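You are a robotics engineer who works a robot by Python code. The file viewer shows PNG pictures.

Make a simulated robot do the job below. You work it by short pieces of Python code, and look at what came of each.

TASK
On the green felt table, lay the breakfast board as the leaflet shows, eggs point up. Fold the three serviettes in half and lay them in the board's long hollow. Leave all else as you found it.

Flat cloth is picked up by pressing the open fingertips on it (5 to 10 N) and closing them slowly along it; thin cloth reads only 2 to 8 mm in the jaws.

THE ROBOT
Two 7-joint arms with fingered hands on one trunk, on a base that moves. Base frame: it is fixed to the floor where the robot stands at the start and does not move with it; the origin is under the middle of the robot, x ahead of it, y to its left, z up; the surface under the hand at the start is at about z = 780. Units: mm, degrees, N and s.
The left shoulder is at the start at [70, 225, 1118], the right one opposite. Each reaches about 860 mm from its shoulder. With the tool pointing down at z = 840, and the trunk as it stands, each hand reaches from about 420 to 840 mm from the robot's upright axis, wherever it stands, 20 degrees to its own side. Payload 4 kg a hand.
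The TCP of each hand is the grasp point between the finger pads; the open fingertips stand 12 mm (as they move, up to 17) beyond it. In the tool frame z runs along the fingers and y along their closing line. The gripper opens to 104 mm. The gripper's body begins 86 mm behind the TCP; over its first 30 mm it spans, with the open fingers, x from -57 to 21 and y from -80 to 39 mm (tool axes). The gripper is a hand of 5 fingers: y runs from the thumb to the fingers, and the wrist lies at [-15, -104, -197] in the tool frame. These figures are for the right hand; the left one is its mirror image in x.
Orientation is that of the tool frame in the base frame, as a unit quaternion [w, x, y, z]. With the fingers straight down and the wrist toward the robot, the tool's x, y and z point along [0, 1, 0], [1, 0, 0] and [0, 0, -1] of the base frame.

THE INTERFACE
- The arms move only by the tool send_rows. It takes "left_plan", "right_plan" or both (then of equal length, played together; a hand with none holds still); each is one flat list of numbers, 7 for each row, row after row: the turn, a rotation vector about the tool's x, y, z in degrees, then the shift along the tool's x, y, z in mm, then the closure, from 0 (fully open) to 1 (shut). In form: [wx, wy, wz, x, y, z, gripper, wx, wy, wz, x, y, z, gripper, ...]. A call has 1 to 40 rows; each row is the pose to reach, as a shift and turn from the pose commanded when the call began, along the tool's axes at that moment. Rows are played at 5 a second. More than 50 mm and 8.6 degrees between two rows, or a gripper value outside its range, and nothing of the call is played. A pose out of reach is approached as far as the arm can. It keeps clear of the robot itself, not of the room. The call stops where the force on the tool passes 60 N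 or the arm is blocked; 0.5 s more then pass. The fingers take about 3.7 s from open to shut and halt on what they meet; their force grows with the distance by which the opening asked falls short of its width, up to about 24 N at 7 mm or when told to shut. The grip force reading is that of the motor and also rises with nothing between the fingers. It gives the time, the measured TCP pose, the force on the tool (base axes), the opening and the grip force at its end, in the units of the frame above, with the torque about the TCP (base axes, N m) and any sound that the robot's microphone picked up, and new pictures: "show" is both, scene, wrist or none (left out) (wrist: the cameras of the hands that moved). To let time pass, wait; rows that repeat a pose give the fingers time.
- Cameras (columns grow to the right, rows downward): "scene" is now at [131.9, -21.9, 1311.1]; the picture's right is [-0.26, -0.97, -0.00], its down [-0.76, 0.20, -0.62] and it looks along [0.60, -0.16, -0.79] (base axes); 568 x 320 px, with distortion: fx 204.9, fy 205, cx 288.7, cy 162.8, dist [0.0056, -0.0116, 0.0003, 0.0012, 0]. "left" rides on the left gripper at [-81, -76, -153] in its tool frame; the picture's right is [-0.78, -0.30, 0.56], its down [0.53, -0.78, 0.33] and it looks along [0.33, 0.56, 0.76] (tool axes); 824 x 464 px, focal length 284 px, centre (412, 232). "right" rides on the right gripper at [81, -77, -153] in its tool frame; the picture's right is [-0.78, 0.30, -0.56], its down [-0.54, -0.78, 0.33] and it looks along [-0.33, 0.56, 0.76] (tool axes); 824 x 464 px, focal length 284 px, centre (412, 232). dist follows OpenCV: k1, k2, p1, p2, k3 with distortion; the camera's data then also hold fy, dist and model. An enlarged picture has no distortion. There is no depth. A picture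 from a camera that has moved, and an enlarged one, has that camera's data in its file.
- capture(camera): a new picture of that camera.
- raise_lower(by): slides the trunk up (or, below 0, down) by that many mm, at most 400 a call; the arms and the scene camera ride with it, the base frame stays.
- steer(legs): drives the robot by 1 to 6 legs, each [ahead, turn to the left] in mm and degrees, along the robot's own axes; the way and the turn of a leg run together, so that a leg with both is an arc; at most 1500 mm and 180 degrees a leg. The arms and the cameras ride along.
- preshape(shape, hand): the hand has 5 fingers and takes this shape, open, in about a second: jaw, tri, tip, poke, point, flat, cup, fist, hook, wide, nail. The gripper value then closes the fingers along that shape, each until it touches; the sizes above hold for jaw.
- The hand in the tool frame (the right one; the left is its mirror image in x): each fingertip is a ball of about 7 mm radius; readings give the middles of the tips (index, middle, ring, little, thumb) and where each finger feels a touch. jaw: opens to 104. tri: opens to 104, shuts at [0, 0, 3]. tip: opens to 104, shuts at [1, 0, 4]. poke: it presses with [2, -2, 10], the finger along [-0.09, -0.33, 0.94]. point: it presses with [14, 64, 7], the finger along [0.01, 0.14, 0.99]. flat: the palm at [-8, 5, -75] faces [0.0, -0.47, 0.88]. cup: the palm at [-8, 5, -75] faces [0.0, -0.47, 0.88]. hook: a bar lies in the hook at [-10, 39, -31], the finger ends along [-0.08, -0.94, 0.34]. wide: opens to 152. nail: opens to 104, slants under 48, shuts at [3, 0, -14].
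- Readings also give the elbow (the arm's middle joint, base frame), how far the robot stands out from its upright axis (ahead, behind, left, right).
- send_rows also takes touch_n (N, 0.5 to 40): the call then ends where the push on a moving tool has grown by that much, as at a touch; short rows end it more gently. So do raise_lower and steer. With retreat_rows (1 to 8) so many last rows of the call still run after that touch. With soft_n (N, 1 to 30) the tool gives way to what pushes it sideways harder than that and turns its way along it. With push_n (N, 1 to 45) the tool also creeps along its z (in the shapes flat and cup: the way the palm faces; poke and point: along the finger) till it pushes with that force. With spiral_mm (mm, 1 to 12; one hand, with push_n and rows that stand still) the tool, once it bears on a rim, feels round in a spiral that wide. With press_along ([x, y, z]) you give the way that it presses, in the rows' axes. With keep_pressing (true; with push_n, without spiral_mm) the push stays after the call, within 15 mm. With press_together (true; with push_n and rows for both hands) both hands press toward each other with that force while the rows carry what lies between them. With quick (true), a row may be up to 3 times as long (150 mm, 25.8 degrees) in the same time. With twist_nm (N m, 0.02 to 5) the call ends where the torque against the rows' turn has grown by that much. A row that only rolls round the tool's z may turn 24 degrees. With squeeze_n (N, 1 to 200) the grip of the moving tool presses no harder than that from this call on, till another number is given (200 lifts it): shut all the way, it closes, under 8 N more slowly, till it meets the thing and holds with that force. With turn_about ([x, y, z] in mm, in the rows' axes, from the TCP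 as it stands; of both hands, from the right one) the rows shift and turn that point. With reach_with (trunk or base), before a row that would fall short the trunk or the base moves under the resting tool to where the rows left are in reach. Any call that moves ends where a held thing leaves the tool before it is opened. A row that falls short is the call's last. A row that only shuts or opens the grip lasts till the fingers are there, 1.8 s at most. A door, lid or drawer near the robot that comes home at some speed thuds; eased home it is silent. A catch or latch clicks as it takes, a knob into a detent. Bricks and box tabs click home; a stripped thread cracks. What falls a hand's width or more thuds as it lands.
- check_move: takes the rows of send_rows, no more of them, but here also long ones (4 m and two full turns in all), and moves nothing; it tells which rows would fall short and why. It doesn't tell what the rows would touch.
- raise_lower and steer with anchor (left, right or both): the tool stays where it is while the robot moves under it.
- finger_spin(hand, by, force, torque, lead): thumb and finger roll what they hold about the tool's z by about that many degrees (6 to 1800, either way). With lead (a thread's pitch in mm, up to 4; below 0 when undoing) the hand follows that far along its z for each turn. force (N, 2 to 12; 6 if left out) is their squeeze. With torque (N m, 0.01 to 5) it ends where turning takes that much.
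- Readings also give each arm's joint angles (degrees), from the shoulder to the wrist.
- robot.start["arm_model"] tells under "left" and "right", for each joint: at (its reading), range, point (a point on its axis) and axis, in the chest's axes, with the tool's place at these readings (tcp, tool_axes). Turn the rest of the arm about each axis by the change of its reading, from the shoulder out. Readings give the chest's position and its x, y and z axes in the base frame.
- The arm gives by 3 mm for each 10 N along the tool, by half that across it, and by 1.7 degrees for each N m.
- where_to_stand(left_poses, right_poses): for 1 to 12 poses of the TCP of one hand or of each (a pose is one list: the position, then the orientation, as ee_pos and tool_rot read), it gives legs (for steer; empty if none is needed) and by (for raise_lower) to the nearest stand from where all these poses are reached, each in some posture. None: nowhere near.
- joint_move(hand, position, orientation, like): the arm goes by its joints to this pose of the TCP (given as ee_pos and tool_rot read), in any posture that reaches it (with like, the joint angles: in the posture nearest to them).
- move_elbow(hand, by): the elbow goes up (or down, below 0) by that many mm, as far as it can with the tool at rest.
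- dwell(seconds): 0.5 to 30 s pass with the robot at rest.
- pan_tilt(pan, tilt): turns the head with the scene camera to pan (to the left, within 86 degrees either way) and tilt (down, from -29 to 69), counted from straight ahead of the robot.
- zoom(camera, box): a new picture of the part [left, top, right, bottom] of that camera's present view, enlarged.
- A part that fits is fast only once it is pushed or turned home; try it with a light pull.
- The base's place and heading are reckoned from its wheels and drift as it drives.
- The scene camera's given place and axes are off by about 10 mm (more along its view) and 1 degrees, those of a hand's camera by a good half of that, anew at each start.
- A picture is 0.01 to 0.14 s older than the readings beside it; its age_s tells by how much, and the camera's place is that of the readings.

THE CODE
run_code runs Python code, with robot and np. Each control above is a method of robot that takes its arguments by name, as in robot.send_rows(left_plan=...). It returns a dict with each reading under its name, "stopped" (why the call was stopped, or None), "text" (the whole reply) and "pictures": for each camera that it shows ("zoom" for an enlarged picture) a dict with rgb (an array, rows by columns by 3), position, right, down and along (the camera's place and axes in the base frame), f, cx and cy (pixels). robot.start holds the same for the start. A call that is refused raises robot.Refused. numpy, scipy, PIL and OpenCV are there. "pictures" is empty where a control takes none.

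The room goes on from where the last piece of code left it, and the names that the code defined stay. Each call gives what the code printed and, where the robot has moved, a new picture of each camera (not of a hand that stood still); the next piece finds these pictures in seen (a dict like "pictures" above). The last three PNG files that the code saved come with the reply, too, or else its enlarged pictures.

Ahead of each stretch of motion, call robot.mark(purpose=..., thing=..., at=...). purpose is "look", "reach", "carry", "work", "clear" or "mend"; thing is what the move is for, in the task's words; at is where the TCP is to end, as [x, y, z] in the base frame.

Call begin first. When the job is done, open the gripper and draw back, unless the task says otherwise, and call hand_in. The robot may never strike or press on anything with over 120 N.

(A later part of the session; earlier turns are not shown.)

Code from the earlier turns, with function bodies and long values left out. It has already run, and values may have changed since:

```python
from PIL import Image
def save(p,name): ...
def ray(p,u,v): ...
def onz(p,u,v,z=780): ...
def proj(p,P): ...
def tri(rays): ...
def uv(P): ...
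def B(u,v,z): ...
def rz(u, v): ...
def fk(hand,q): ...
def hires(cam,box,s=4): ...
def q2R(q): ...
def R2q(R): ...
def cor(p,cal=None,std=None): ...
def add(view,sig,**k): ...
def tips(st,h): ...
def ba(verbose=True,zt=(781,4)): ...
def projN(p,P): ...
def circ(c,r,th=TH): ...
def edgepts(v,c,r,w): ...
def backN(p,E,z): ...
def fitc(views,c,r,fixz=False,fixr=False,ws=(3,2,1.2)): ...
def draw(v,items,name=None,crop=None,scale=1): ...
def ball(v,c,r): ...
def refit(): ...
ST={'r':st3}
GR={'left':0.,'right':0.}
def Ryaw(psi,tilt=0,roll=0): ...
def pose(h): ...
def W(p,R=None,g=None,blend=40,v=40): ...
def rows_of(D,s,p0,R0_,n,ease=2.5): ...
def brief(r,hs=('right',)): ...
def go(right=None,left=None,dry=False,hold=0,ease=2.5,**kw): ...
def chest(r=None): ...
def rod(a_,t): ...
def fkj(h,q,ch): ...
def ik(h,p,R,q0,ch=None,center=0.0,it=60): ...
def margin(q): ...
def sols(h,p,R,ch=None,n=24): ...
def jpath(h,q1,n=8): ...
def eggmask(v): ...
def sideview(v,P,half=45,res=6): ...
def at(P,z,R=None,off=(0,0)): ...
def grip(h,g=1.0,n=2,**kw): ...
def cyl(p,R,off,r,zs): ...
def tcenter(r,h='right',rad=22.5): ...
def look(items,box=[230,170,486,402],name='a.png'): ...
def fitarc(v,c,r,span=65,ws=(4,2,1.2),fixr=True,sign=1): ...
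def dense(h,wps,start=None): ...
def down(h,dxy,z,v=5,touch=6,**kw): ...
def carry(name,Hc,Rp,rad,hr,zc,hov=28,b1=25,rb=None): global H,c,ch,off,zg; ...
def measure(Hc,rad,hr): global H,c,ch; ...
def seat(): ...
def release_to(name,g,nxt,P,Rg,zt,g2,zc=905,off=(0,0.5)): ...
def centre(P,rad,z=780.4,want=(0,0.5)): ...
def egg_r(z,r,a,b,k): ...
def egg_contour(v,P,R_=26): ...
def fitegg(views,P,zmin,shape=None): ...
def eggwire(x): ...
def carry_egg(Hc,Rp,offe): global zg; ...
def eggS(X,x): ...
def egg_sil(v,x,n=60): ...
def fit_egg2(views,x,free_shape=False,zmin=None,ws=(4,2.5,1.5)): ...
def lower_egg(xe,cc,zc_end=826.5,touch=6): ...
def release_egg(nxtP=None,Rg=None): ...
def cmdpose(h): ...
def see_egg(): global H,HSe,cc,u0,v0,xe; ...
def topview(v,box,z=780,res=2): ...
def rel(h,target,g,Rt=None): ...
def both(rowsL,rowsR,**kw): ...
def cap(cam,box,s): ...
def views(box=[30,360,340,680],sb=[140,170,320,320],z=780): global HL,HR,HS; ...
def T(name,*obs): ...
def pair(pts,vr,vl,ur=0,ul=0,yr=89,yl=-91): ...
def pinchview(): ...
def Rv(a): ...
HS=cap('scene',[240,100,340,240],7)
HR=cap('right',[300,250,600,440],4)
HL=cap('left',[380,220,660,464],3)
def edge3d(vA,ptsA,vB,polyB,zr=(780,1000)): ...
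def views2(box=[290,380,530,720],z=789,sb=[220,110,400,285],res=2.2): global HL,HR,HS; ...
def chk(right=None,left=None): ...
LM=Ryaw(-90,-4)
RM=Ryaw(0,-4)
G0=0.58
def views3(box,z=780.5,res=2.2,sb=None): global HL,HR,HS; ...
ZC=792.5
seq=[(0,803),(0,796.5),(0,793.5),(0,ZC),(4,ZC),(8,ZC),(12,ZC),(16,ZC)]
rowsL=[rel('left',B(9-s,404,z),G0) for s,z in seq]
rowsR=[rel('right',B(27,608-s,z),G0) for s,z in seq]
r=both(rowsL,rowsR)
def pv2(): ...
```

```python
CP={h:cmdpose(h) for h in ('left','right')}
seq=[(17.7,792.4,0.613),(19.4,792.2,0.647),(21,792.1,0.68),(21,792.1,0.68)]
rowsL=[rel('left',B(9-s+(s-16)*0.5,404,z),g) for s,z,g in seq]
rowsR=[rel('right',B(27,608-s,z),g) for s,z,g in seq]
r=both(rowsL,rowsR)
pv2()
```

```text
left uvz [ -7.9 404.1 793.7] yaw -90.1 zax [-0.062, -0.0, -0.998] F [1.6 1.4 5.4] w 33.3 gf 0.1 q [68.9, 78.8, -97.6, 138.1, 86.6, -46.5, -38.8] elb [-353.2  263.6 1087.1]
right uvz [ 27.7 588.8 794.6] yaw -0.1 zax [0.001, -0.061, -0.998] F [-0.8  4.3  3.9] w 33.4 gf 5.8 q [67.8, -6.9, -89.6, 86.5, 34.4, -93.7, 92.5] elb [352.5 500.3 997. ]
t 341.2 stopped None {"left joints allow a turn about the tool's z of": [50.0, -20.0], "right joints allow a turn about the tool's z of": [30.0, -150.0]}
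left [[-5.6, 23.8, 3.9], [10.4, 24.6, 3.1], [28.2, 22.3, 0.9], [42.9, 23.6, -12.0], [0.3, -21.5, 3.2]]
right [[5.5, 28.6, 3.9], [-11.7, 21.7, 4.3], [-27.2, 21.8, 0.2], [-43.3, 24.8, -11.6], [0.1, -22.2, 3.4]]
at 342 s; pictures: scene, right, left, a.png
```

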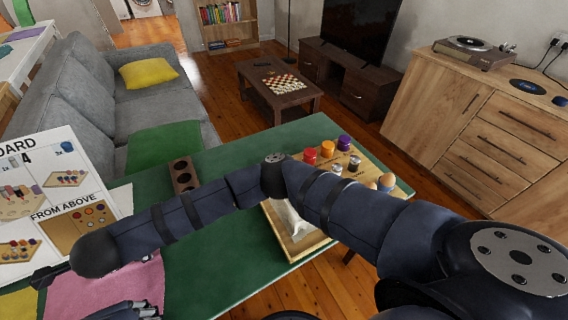

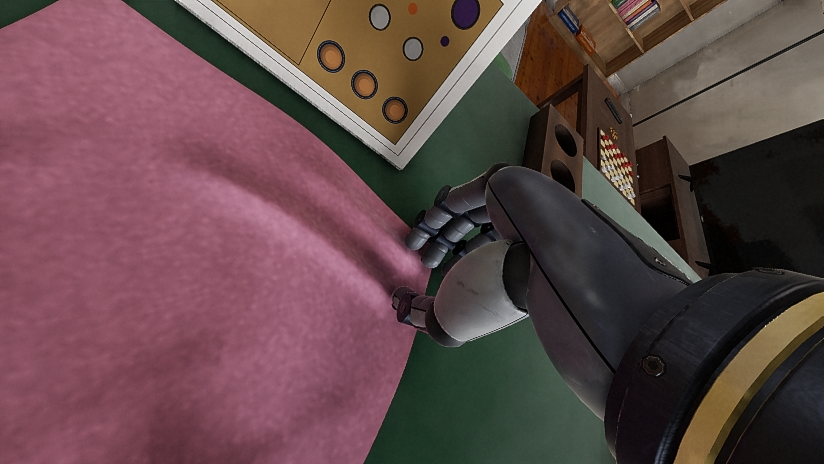

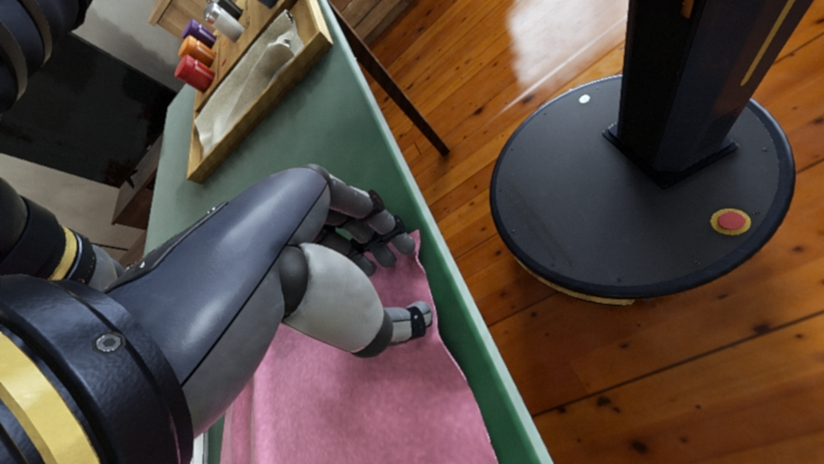

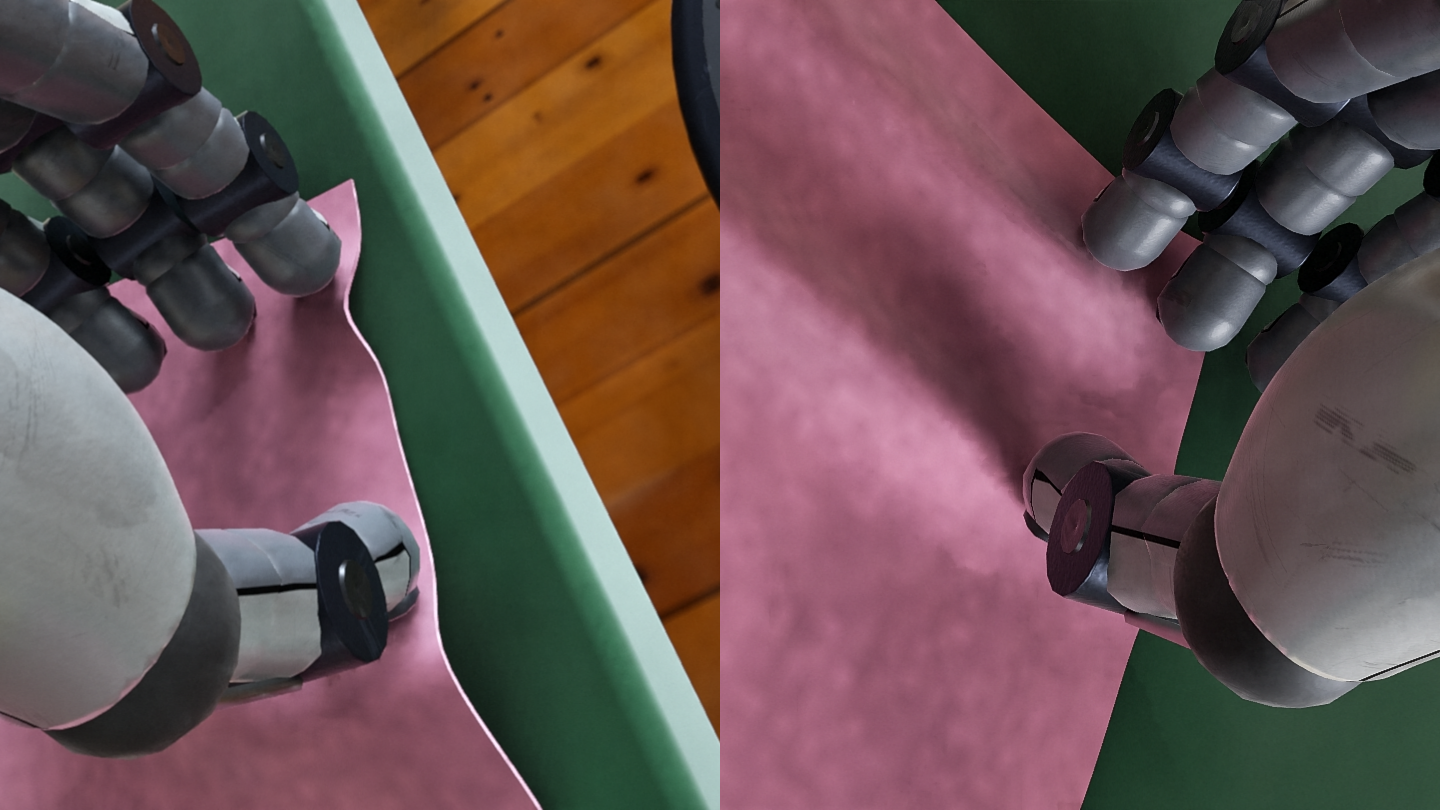

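```python
views3([-140,370,70,670],res=2.4,sb=[60,230,200,320])
H1=cap('left',[340,190,560,440],3.4); H2=cap('right',[230,150,470,400],3.4)
Image.fromarray(np.hstack([H1['rgb'],H2['rgb']])).save('c.png')
```

```text
at 342 s; pictures: a.png, b.png, c.png
```

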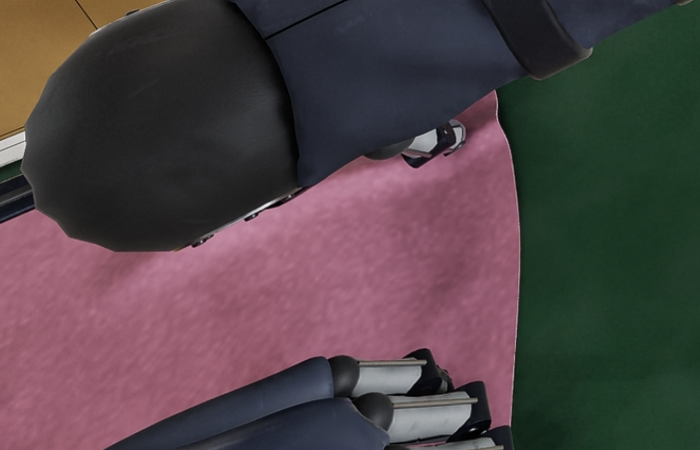

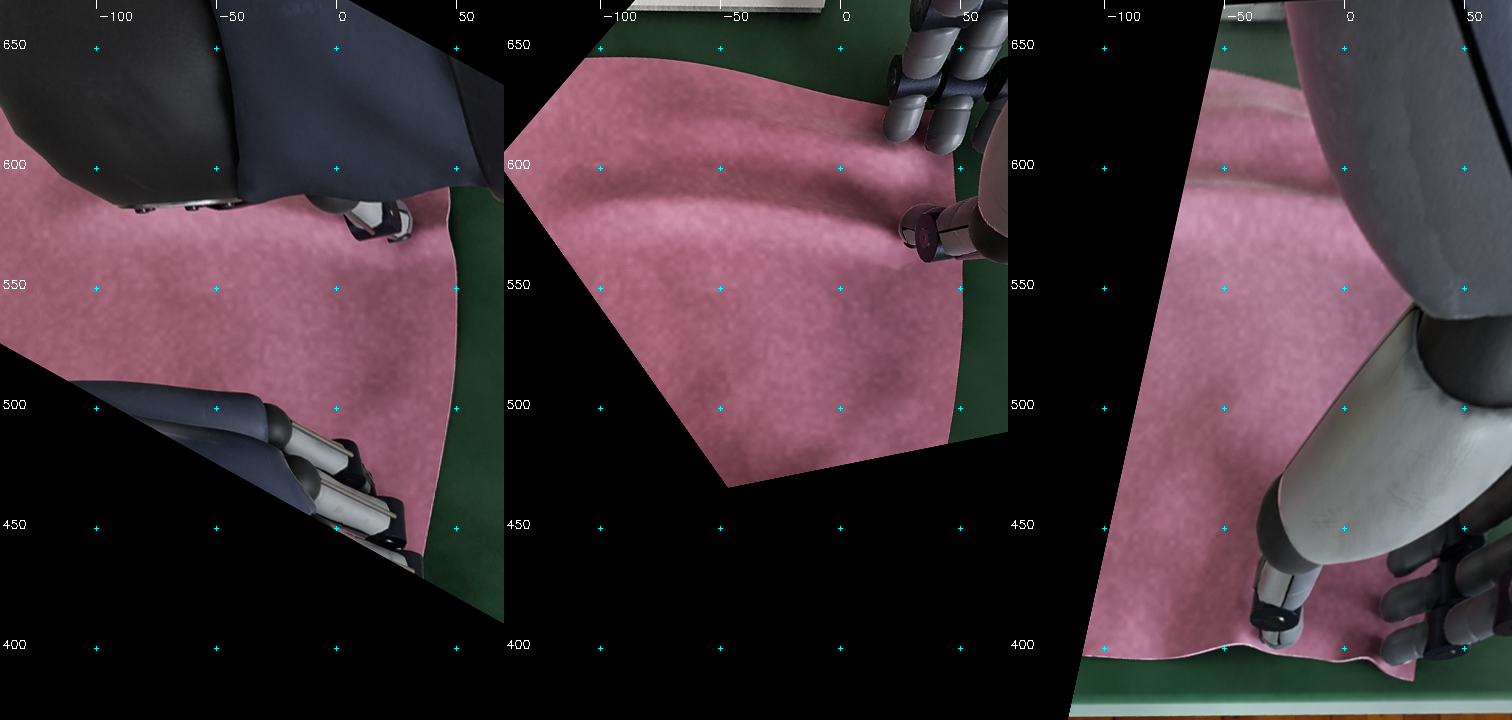

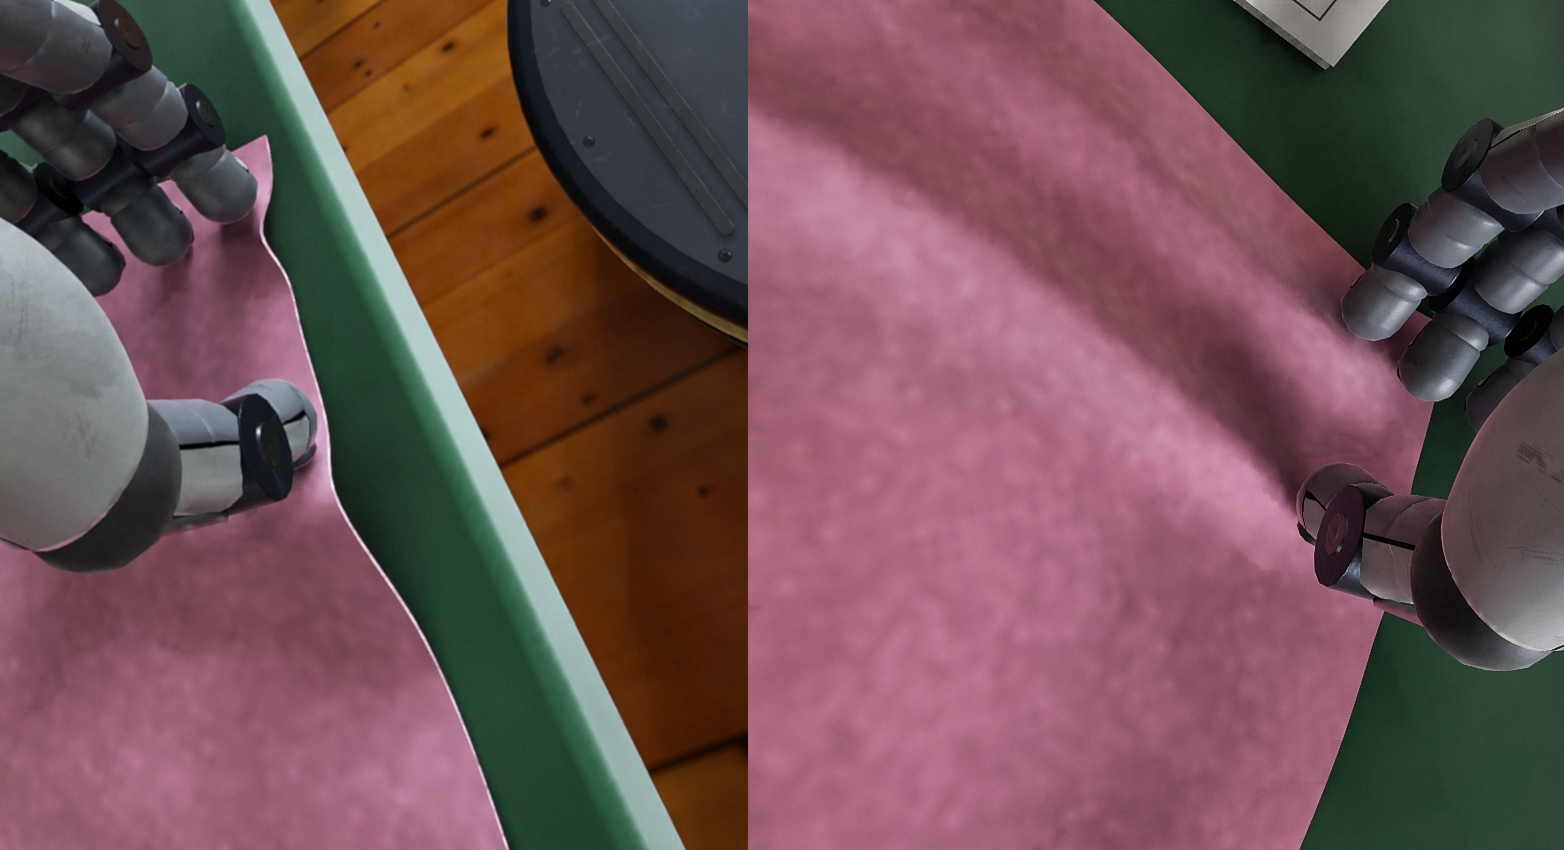

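```python
def frow(h,yaw,F,tilt,g):
    R=Ryaw(yaw,tilt); p=B(*F)-R@np.array([0,59-52*g,4.0]); return rel(h,p,g,R)
CP={h:cmdpose(h) for h in ('left','right')}
seqL=[(13.8,786.6,-7,0.64),(12,786.6,-9,0.58),(10,786.6,-9,0.52),(8,786.6,-9,0.46),(6.5,786.6,-7,0.42),(6,786.7,-4,0.42),(6,786.8,-2,0.42)]
seqR=[(610,786.8,-7,0.66),(609,786.7,-9,0.62),(608,786.6,-9,0.58),(606.5,786.6,-9,0.55),(605,786.6,-7,0.53),(604.5,786.7,-4,0.53),(604.5,786.8,-2,0.53)]
rowsL=[frow('left',-90,(s,404,z),t,g) for s,z,t,g in seqL]
rowsR=[frow('right',0,(27,s,z),t,g) for s,z,t,g in seqR]
r=both(rowsL,rowsR)
def pv3():
    H1=cap('left',[320,190,540,440],3.4); H2=cap('right',[250,170,490,420],3.4)
    Image.fromarray(np.hstack([H1['rgb'],H2['rgb']])).save('a.png')
pv3()
for h in ('left','right'): print(h,[uv(t) for t in tips(r,h)])
```

```text
left uvz [-30.1 404.3 792.9] yaw -89.9 zax [-0.032, -0.0, -0.999] F [2.5 0.7 4.7] w 59.9 gf 8.5 q [68.0, 83.5, -97.2, 136.1, 93.9, -45.5, -49.4] elb [-358.9  238.2 1096. ]
right uvz [ 27.  576.  793.1] yaw -0.3 zax [-0.002, -0.029, -1.0] F [1.4 2.5 3.3] w 48.9 gf 0.1 q [67.7, -7.1, -91.6, 89.2, 32.7, -95.2, 95.9] elb [351.6 500.  996. ]
t 343.6 stopped None {"left joints allow a turn about the tool's z of": [70.0, -20.0], "right joints allow a turn about the tool's z of": [30.0, -160.0]}
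left [[-5.7, 42.9, 3.9], [10.5, 37.0, 2.5], [27.6, 36.4, -0.3], [42.3, 36.5, -12.4], [0.6, -33.9, 3.3]]
right [[5.6, 30.3, 3.3], [-11.0, 30.8, 4.5], [-27.9, 31.6, -0.1], [-42.9, 33.6, -12.4], [0.3, -32.8, 3.7]]
left [array([ 12.7, 398.6, 787.6]), array([  6.8, 414.8, 789.2]), array([  6.3, 431.9, 792. ]), array([  6.8, 446.6, 804.1]), array([-64.1, 404.9, 790.7])]
right [array([ 21.6, 606.2, 788.9]), array([ 38.2, 606.6, 787.7]), array([ 55.1, 607.5, 792.2]), array([ 70.1, 609.8, 804.4]), array([ 26.6, 543.1, 790.3])]
at 345 s; pictures: scene, right, left, a.png
```

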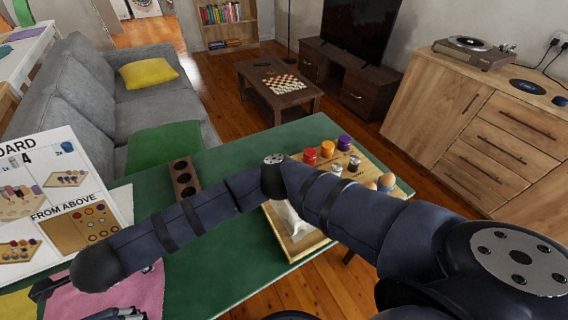

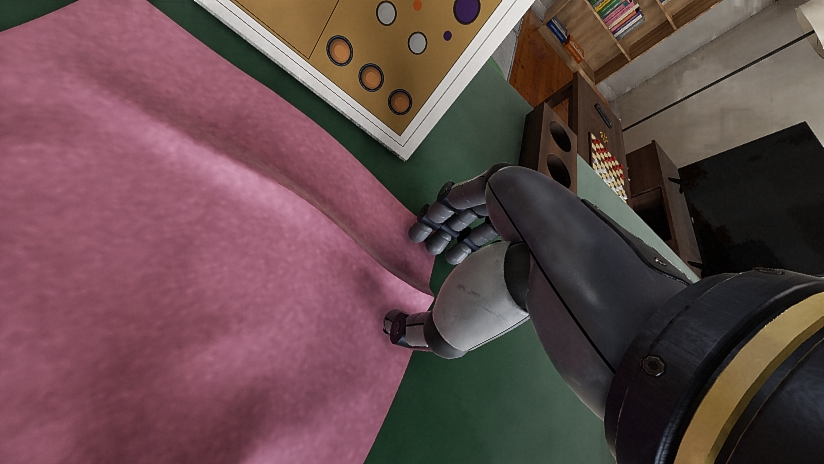

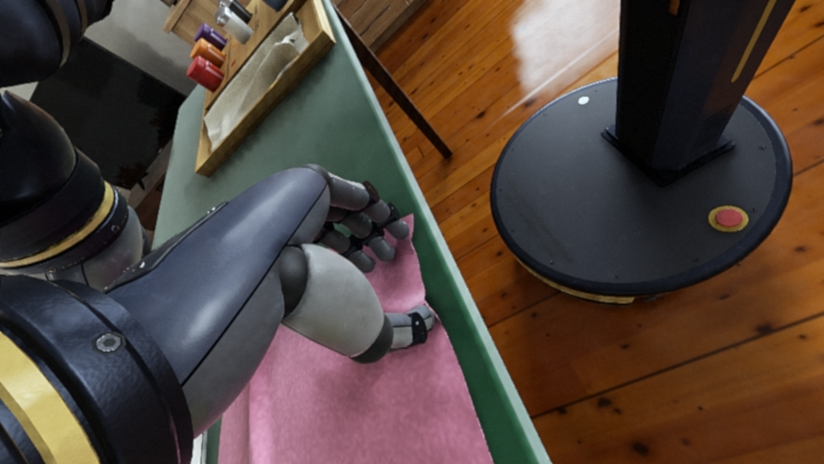

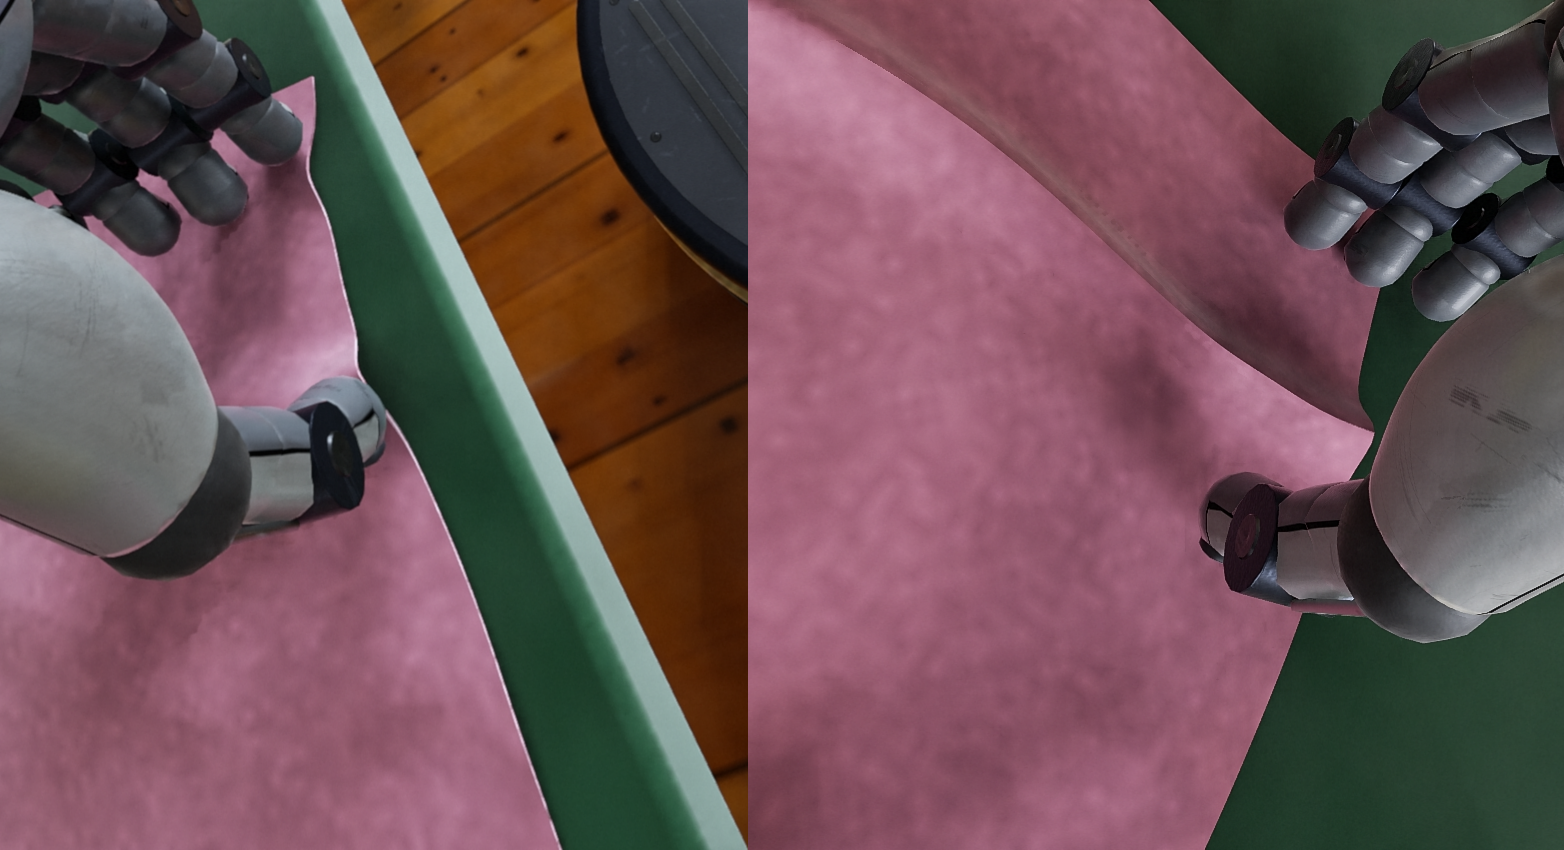

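```python
CP={h:cmdpose(h) for h in ('left','right')}
gl=np.linspace(0.42,0.74,9)[1:]; gr=np.linspace(0.53,0.74,9)[1:]
yl=[-93,-96,-96,-96,-96,-96,-95,-95]
rowsL=[frow('left',y,(6-0.4*i,404.5+0.3*i,787.2),-1.3,g) for i,(g,y) in enumerate(zip(gl,yl))]
rowsR=[frow('right',0,(27,604.5-0.4*i,787.2),-1.5,g) for i,g in enumerate(gr)]
r=both(rowsL,rowsR)
pv3()
for h in ('left','right'): print(h,[uv(t) for t in tips(r,h)])
```

```text
left uvz [-12.6 408.3 792.6] yaw -95.0 zax [-0.02, 0.004, -1.0] F [-0.5  1.3  1.9] w 25.0 gf 0.0 q [68.1, 79.0, -96.4, 135.0, 94.8, -47.2, -50.9] elb [-354.   262.3 1087. ]
right uvz [ 26.8 580.3 792.6] yaw -0.2 zax [0.001, -0.028, -1.0] F [-0.3  1.4  0.1] w 29.6 gf 13.0 q [67.8, -7.1, -91.5, 88.5, 32.7, -94.7, 95.3] elb [351.6 500.  996. ]
t 346.6 stopped None {"left joints allow a turn about the tool's z of": [50.0, -30.0], "right joints allow a turn about the tool's z of": [30.0, -160.0]}
left [[-5.7, 18.7, 3.8], [10.5, 20.3, 3.7], [28.1, 20.5, -0.3], [42.6, 22.8, -11.8], [0.1, -20.7, 2.9]]
right [[6.5, 19.5, 3.1], [-10.9, 23.7, 3.3], [-27.9, 18.5, 0.2], [-43.1, 20.9, -12.0], [1.4, -16.7, 1.4]]
left [array([  5.4, 401. , 788.4]), array([  8.4, 417. , 788.5]), array([ 10.3, 434.5, 792.5]), array([ 14.1, 448.7, 804. ]), array([-33.3, 410.3, 790.1])]
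right [array([ 20.4, 599.7, 788.9]), array([ 37.8, 603.9, 788.6]), array([ 54.8, 598.7, 791.9]), array([ 70. , 601.4, 804. ]), array([ 25.4, 563.6, 791.7])]
at 347 s; pictures: scene, right, left, a.png
```

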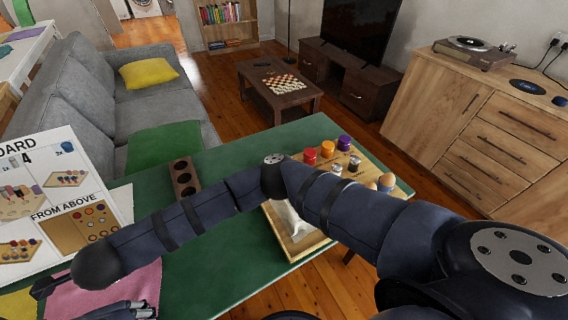

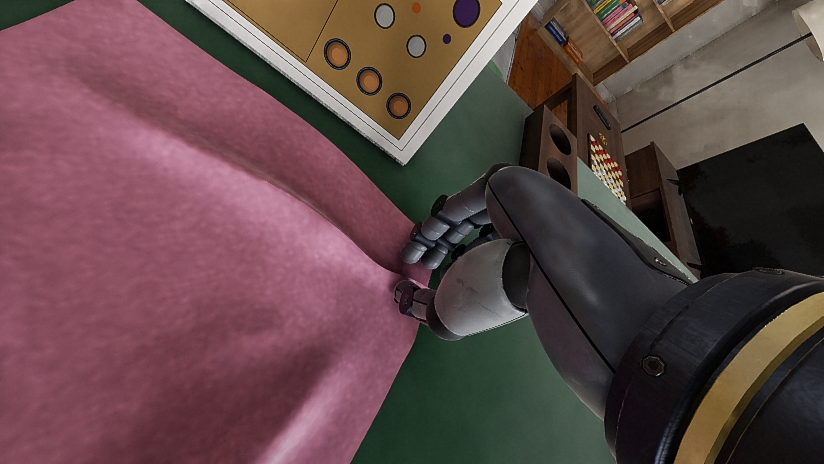

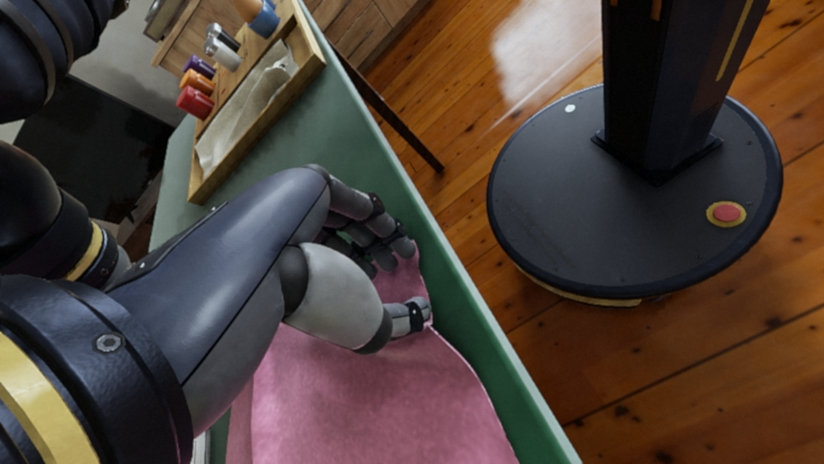

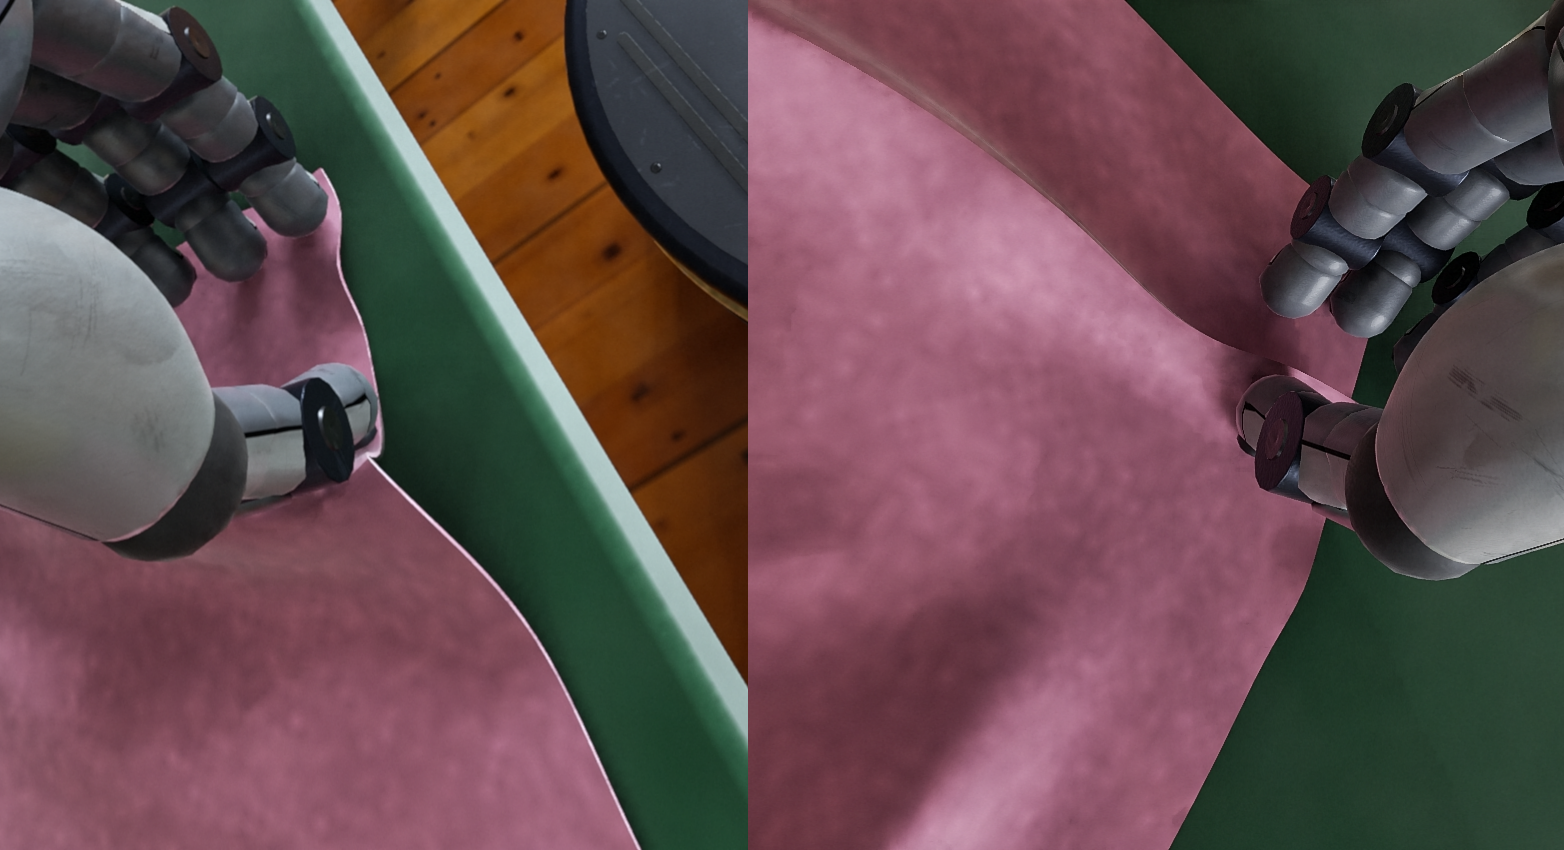

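```python
CP={h:cmdpose(h) for h in ('left','right')}
gl=[0.74,0.74,0.77,0.80,0.83,0.86,0.86]
rowsL=[]
for i,g in enumerate(gl):
    fu=3.2-(g-0.74)*104
    rowsL.append(frow('left',-95,(fu,406.6+(3.2-fu)*0.087,[787.0,786.4][min(i,1)]),[1,2.2][min(i,1)],g))
rowsR=[rel('right',B(27,580,793.4),g,Ryaw(0,-1.5)) for g in [0.76,0.80,0.85,0.90,0.95,1.0,1.0]]
r=both(rowsL,rowsR)
pv3()
for h in ('left','right'): print(h,[uv(t) for t in tips(r,h)])
print([l for l in r['text'].split('\n') if 'touch' in l])
```

```text
left uvz [-23.4 409.2 790.7] yaw -94.9 zax [0.042, -0.0, -0.999] F [1.2 0.9 1.2] w 18.1 gf 13.8 q [66.5, 82.0, -96.1, 132.6, 102.6, -45.4, -61.2] elb [-356.8  245.9 1091. ]
right uvz [ 26.2 583.  793.8] yaw -0.2 zax [0.0, -0.026, -1.0] F [-1.6  0.8 -2.1] w 4.9 gf 0.1 q [67.9, -7.2, -91.3, 88.1, 32.7, -94.5, 94.9] elb [351.6 500.  997. ]
t 349.0 stopped stopped in row 6 (left hand): the held thing left the tool; the commanded pose is now the measured one {'left_touch': [[-8.8, 13.0, 12.5], None, None, None, None], "left joints allow a turn about the tool's z of": [70.0, -40.0], "right joints allow a turn about the tool's z of": [30.0, -160.0], 'stopped in row 6 (left hand)': 'the held thing left the tool; the commanded pose is now the measured one'}
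left [[-6.1, 12.7, 2.7], [10.9, 16.8, 3.2], [26.8, 12.2, 0.3], [42.7, 15.1, -12.6], [-0.8, -10.4, 1.2]]
right [[5.6, 10.2, 3.9], [-11.4, 12.2, 3.4], [-27.7, 7.4, -0.2], [-41.9, 7.1, -12.0], [0.8, -6.6, 3.4]]
left [array([-11.2, 402. , 788.5]), array([ -5.6, 418.6, 788.2]), array([ -8.9, 434.8, 791. ]), array([ -5.2, 450.4, 804.1]), array([-33.8, 409.3, 789.1])]
right [array([ 20.6, 593.2, 789.6]), array([ 37.6, 595.1, 790.1]), array([ 53.9, 590.3, 793.8]), array([ 68.1, 590.3, 805.6]), array([ 25.4, 576.4, 790.6])]
['left_touch: [[-8.8, 13.0, 12.5], -, -, -, -]']
at 349 s; pictures: scene, right, left, a.png
```

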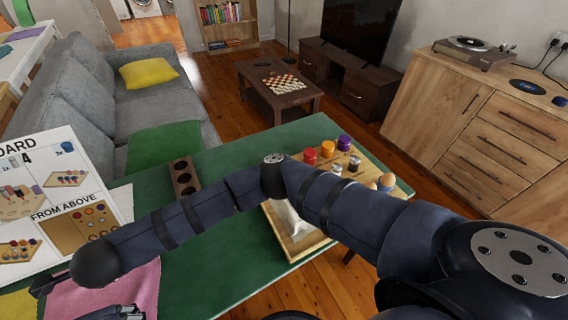

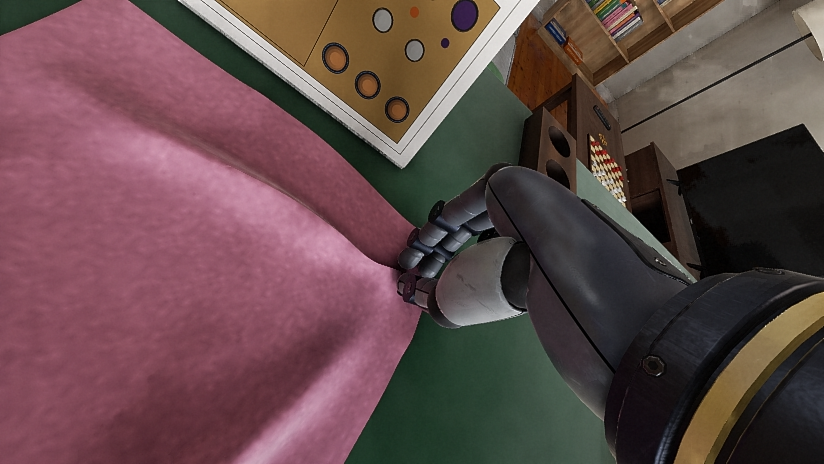

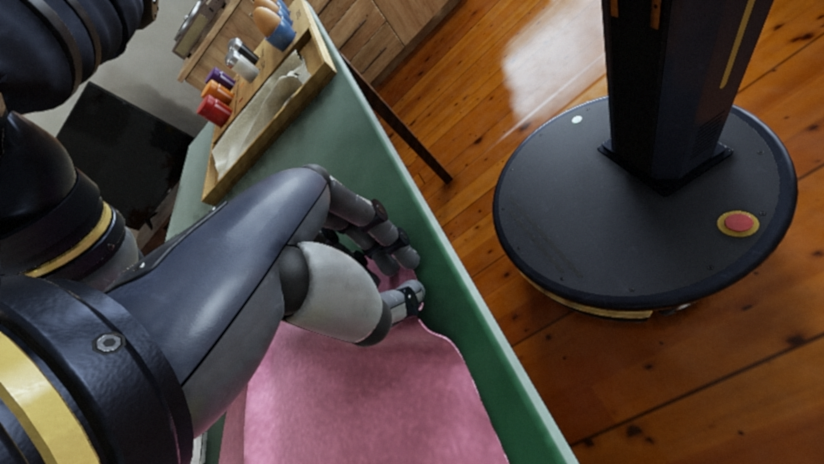

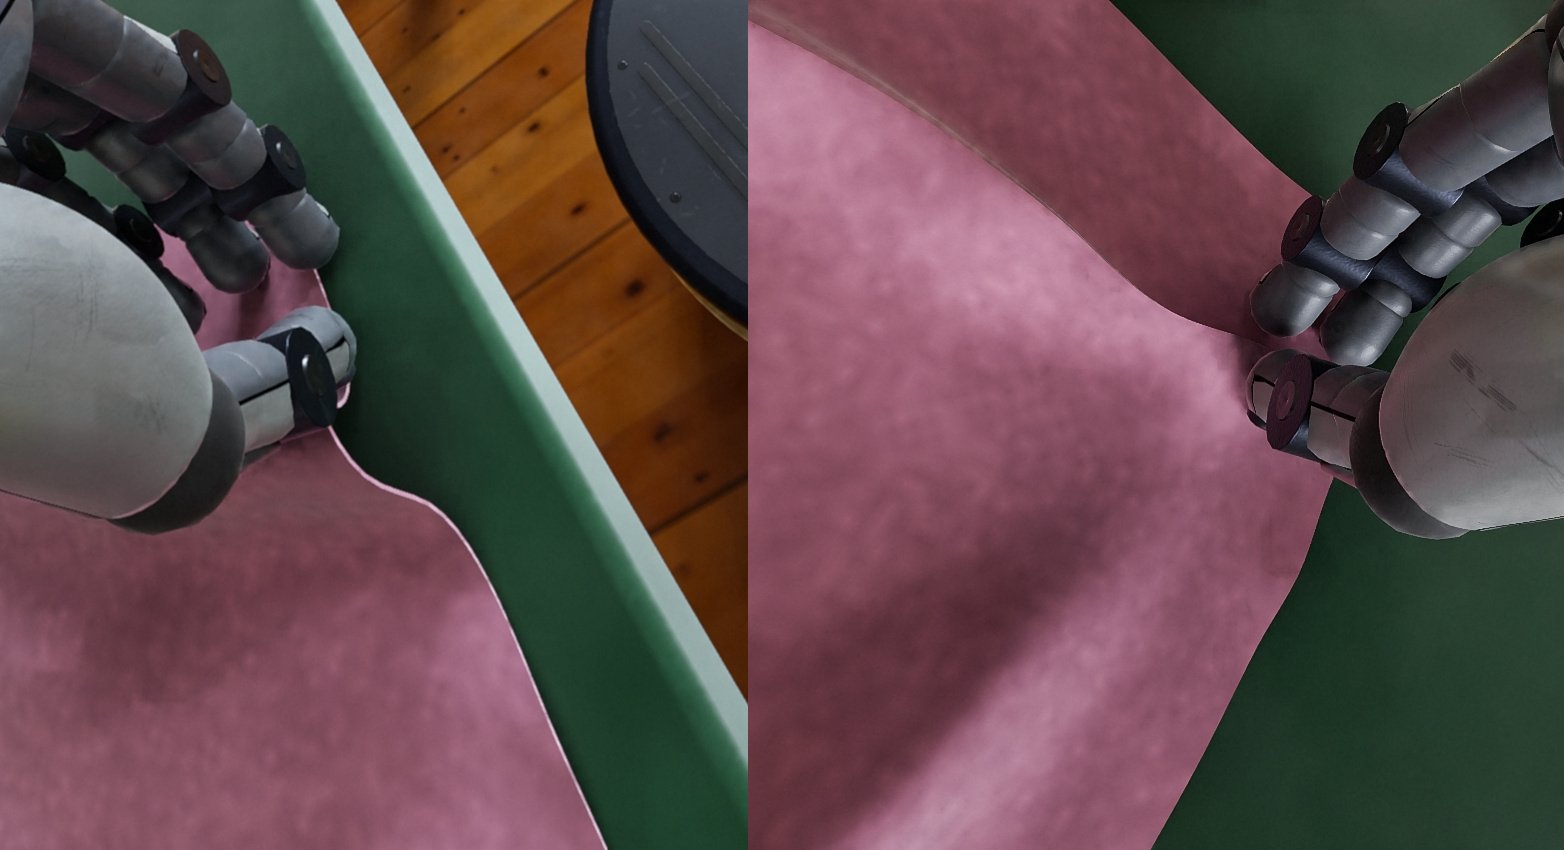

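```python
views3([-140,370,70,670],res=2.4)
H1=cap('left',[340,220,520,420],5); save(H1,'a.png')
r0=ST['r']; print(GR)
```

```text
{'left': 0.86, 'right': 1.0}
at 349 s; pictures: b.png, a.png
```

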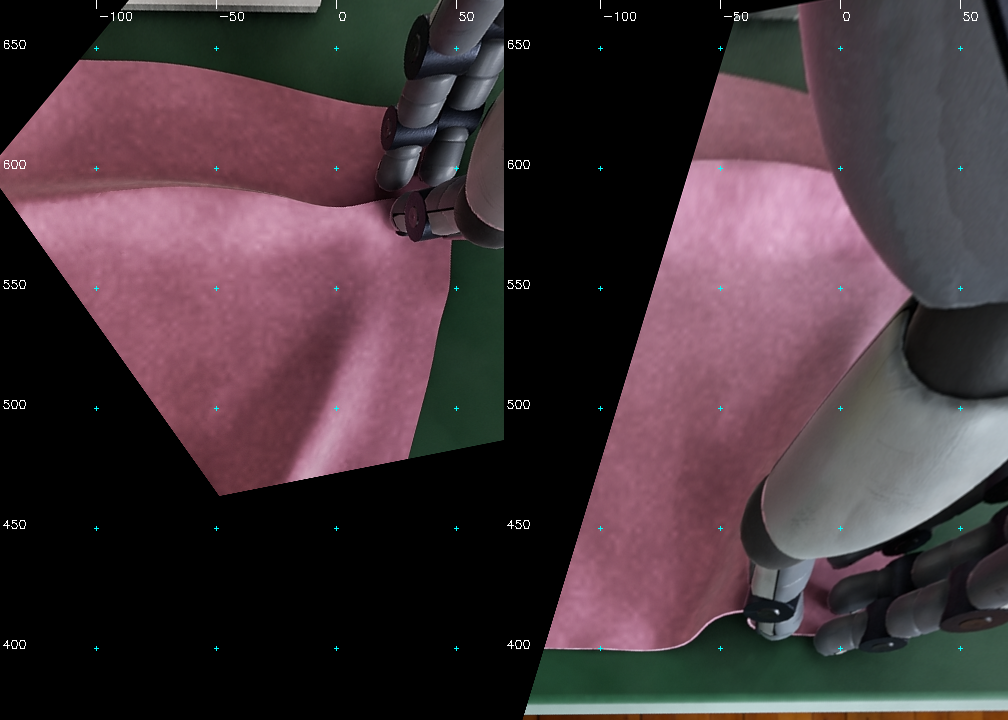

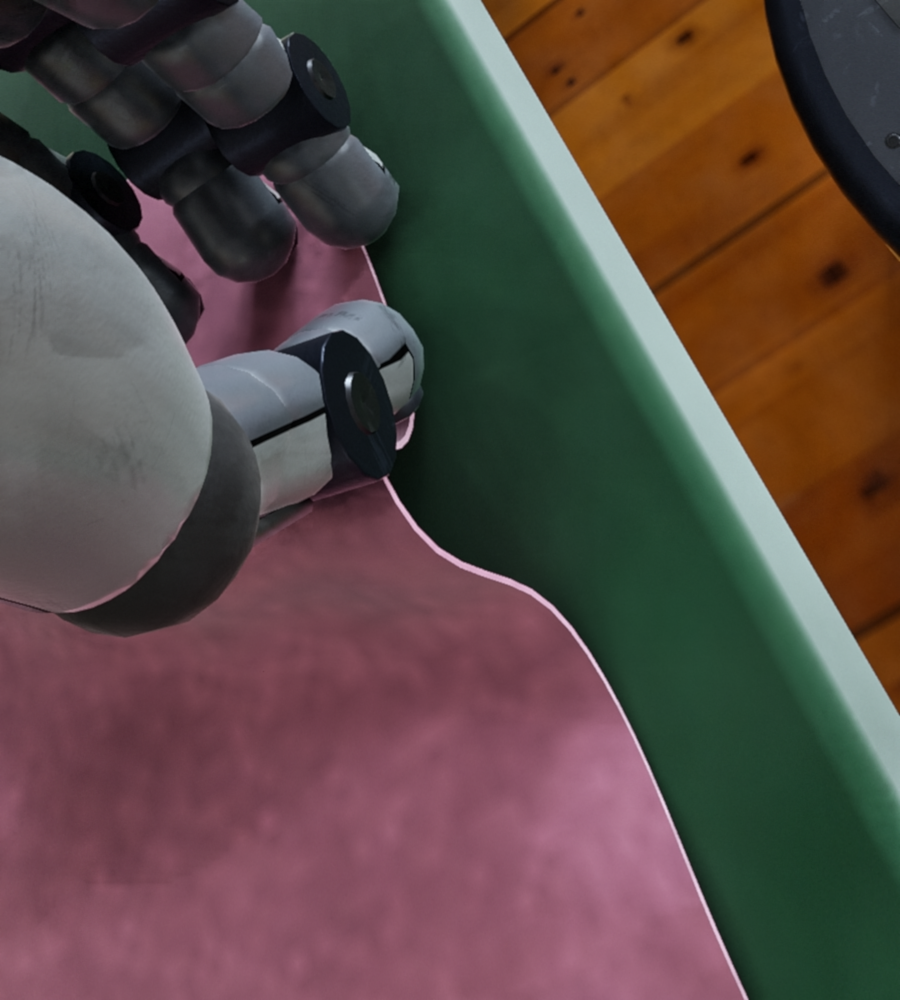

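```python
CP={h:cmdpose(h) for h in ('left','right')}
robot.mark(purpose='mend',thing='pink serviette near corner',at=B(-45,416,793).tolist())
seq=[((-8,409,794),0,0.84,-95),((-6,411,806),-6,0.76,-93),((-7,414,808),-12,0.64,-91),((-8,416,803),-12,0.52,-90),((-8,416,795),-7,0.48,-90),((-8,416,789),-3,0.48,-90),((-8,416,786.8),-2,0.48,-90)]
rowsL=[frow('left',y,F,t,g) for F,t,g,y in seq]
rowsR=[rel('right',B(26.5,581.5,793.6),1.0,Ryaw(0,-1.5)) for _ in seq]
r=both(rowsL,rowsR)
pv3()
for h in ('left','right'): print(h,[uv(t) for t in tips(r,h)])
```

```text
left uvz [-42.  415.5 793.2] yaw -90.2 zax [-0.031, 0.004, -1.0] F [ 1.7 -0.5  3.4] w 52.5 gf 0.1 q [66.8, 84.0, -94.7, 133.4, 97.5, -46.7, -53.8] elb [-359.1  235.1 1097. ]
right uvz [ 26.5 581.7 793.6] yaw -0.2 zax [0.0, -0.026, -1.0] F [-1.3  1.9 -0.5] w 0.0 gf 13.8 q [67.8, -7.2, -91.3, 88.3, 32.7, -94.6, 95.1] elb [351.6 500.  997. ]
t 350.8 stopped None {"left joints allow a turn about the tool's z of": [70.0, -30.0], "right joints allow a turn about the tool's z of": [30.0, -160.0]}
left [[-5.9, 33.5, 4.2], [11.3, 33.4, 4.2], [27.1, 34.5, 0.7], [43.2, 35.9, -11.9], [0.2, -35.5, 2.7]]
right [[2.7, 3.7, 3.8], [-11.5, 2.0, 3.9], [-28.4, 0.2, -0.4], [-43.3, 2.0, -11.6], [-2.8, -3.4, 2.9]]
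left [array([ -8.6, 409.5, 787.9]), array([ -8.7, 426.7, 788. ]), array([ -7.4, 442.5, 791.5]), array([ -5.6, 458.5, 804.2]), array([-77.5, 415.8, 791.6])]
right [array([ 23.8, 585.3, 789.7]), array([ 38. , 583.5, 789.7]), array([ 54.9, 581.8, 794. ]), array([ 69.8, 583.8, 805.2]), array([ 29.2, 578.2, 790.8])]
at 351 s; pictures: scene, right, left, a.png
```

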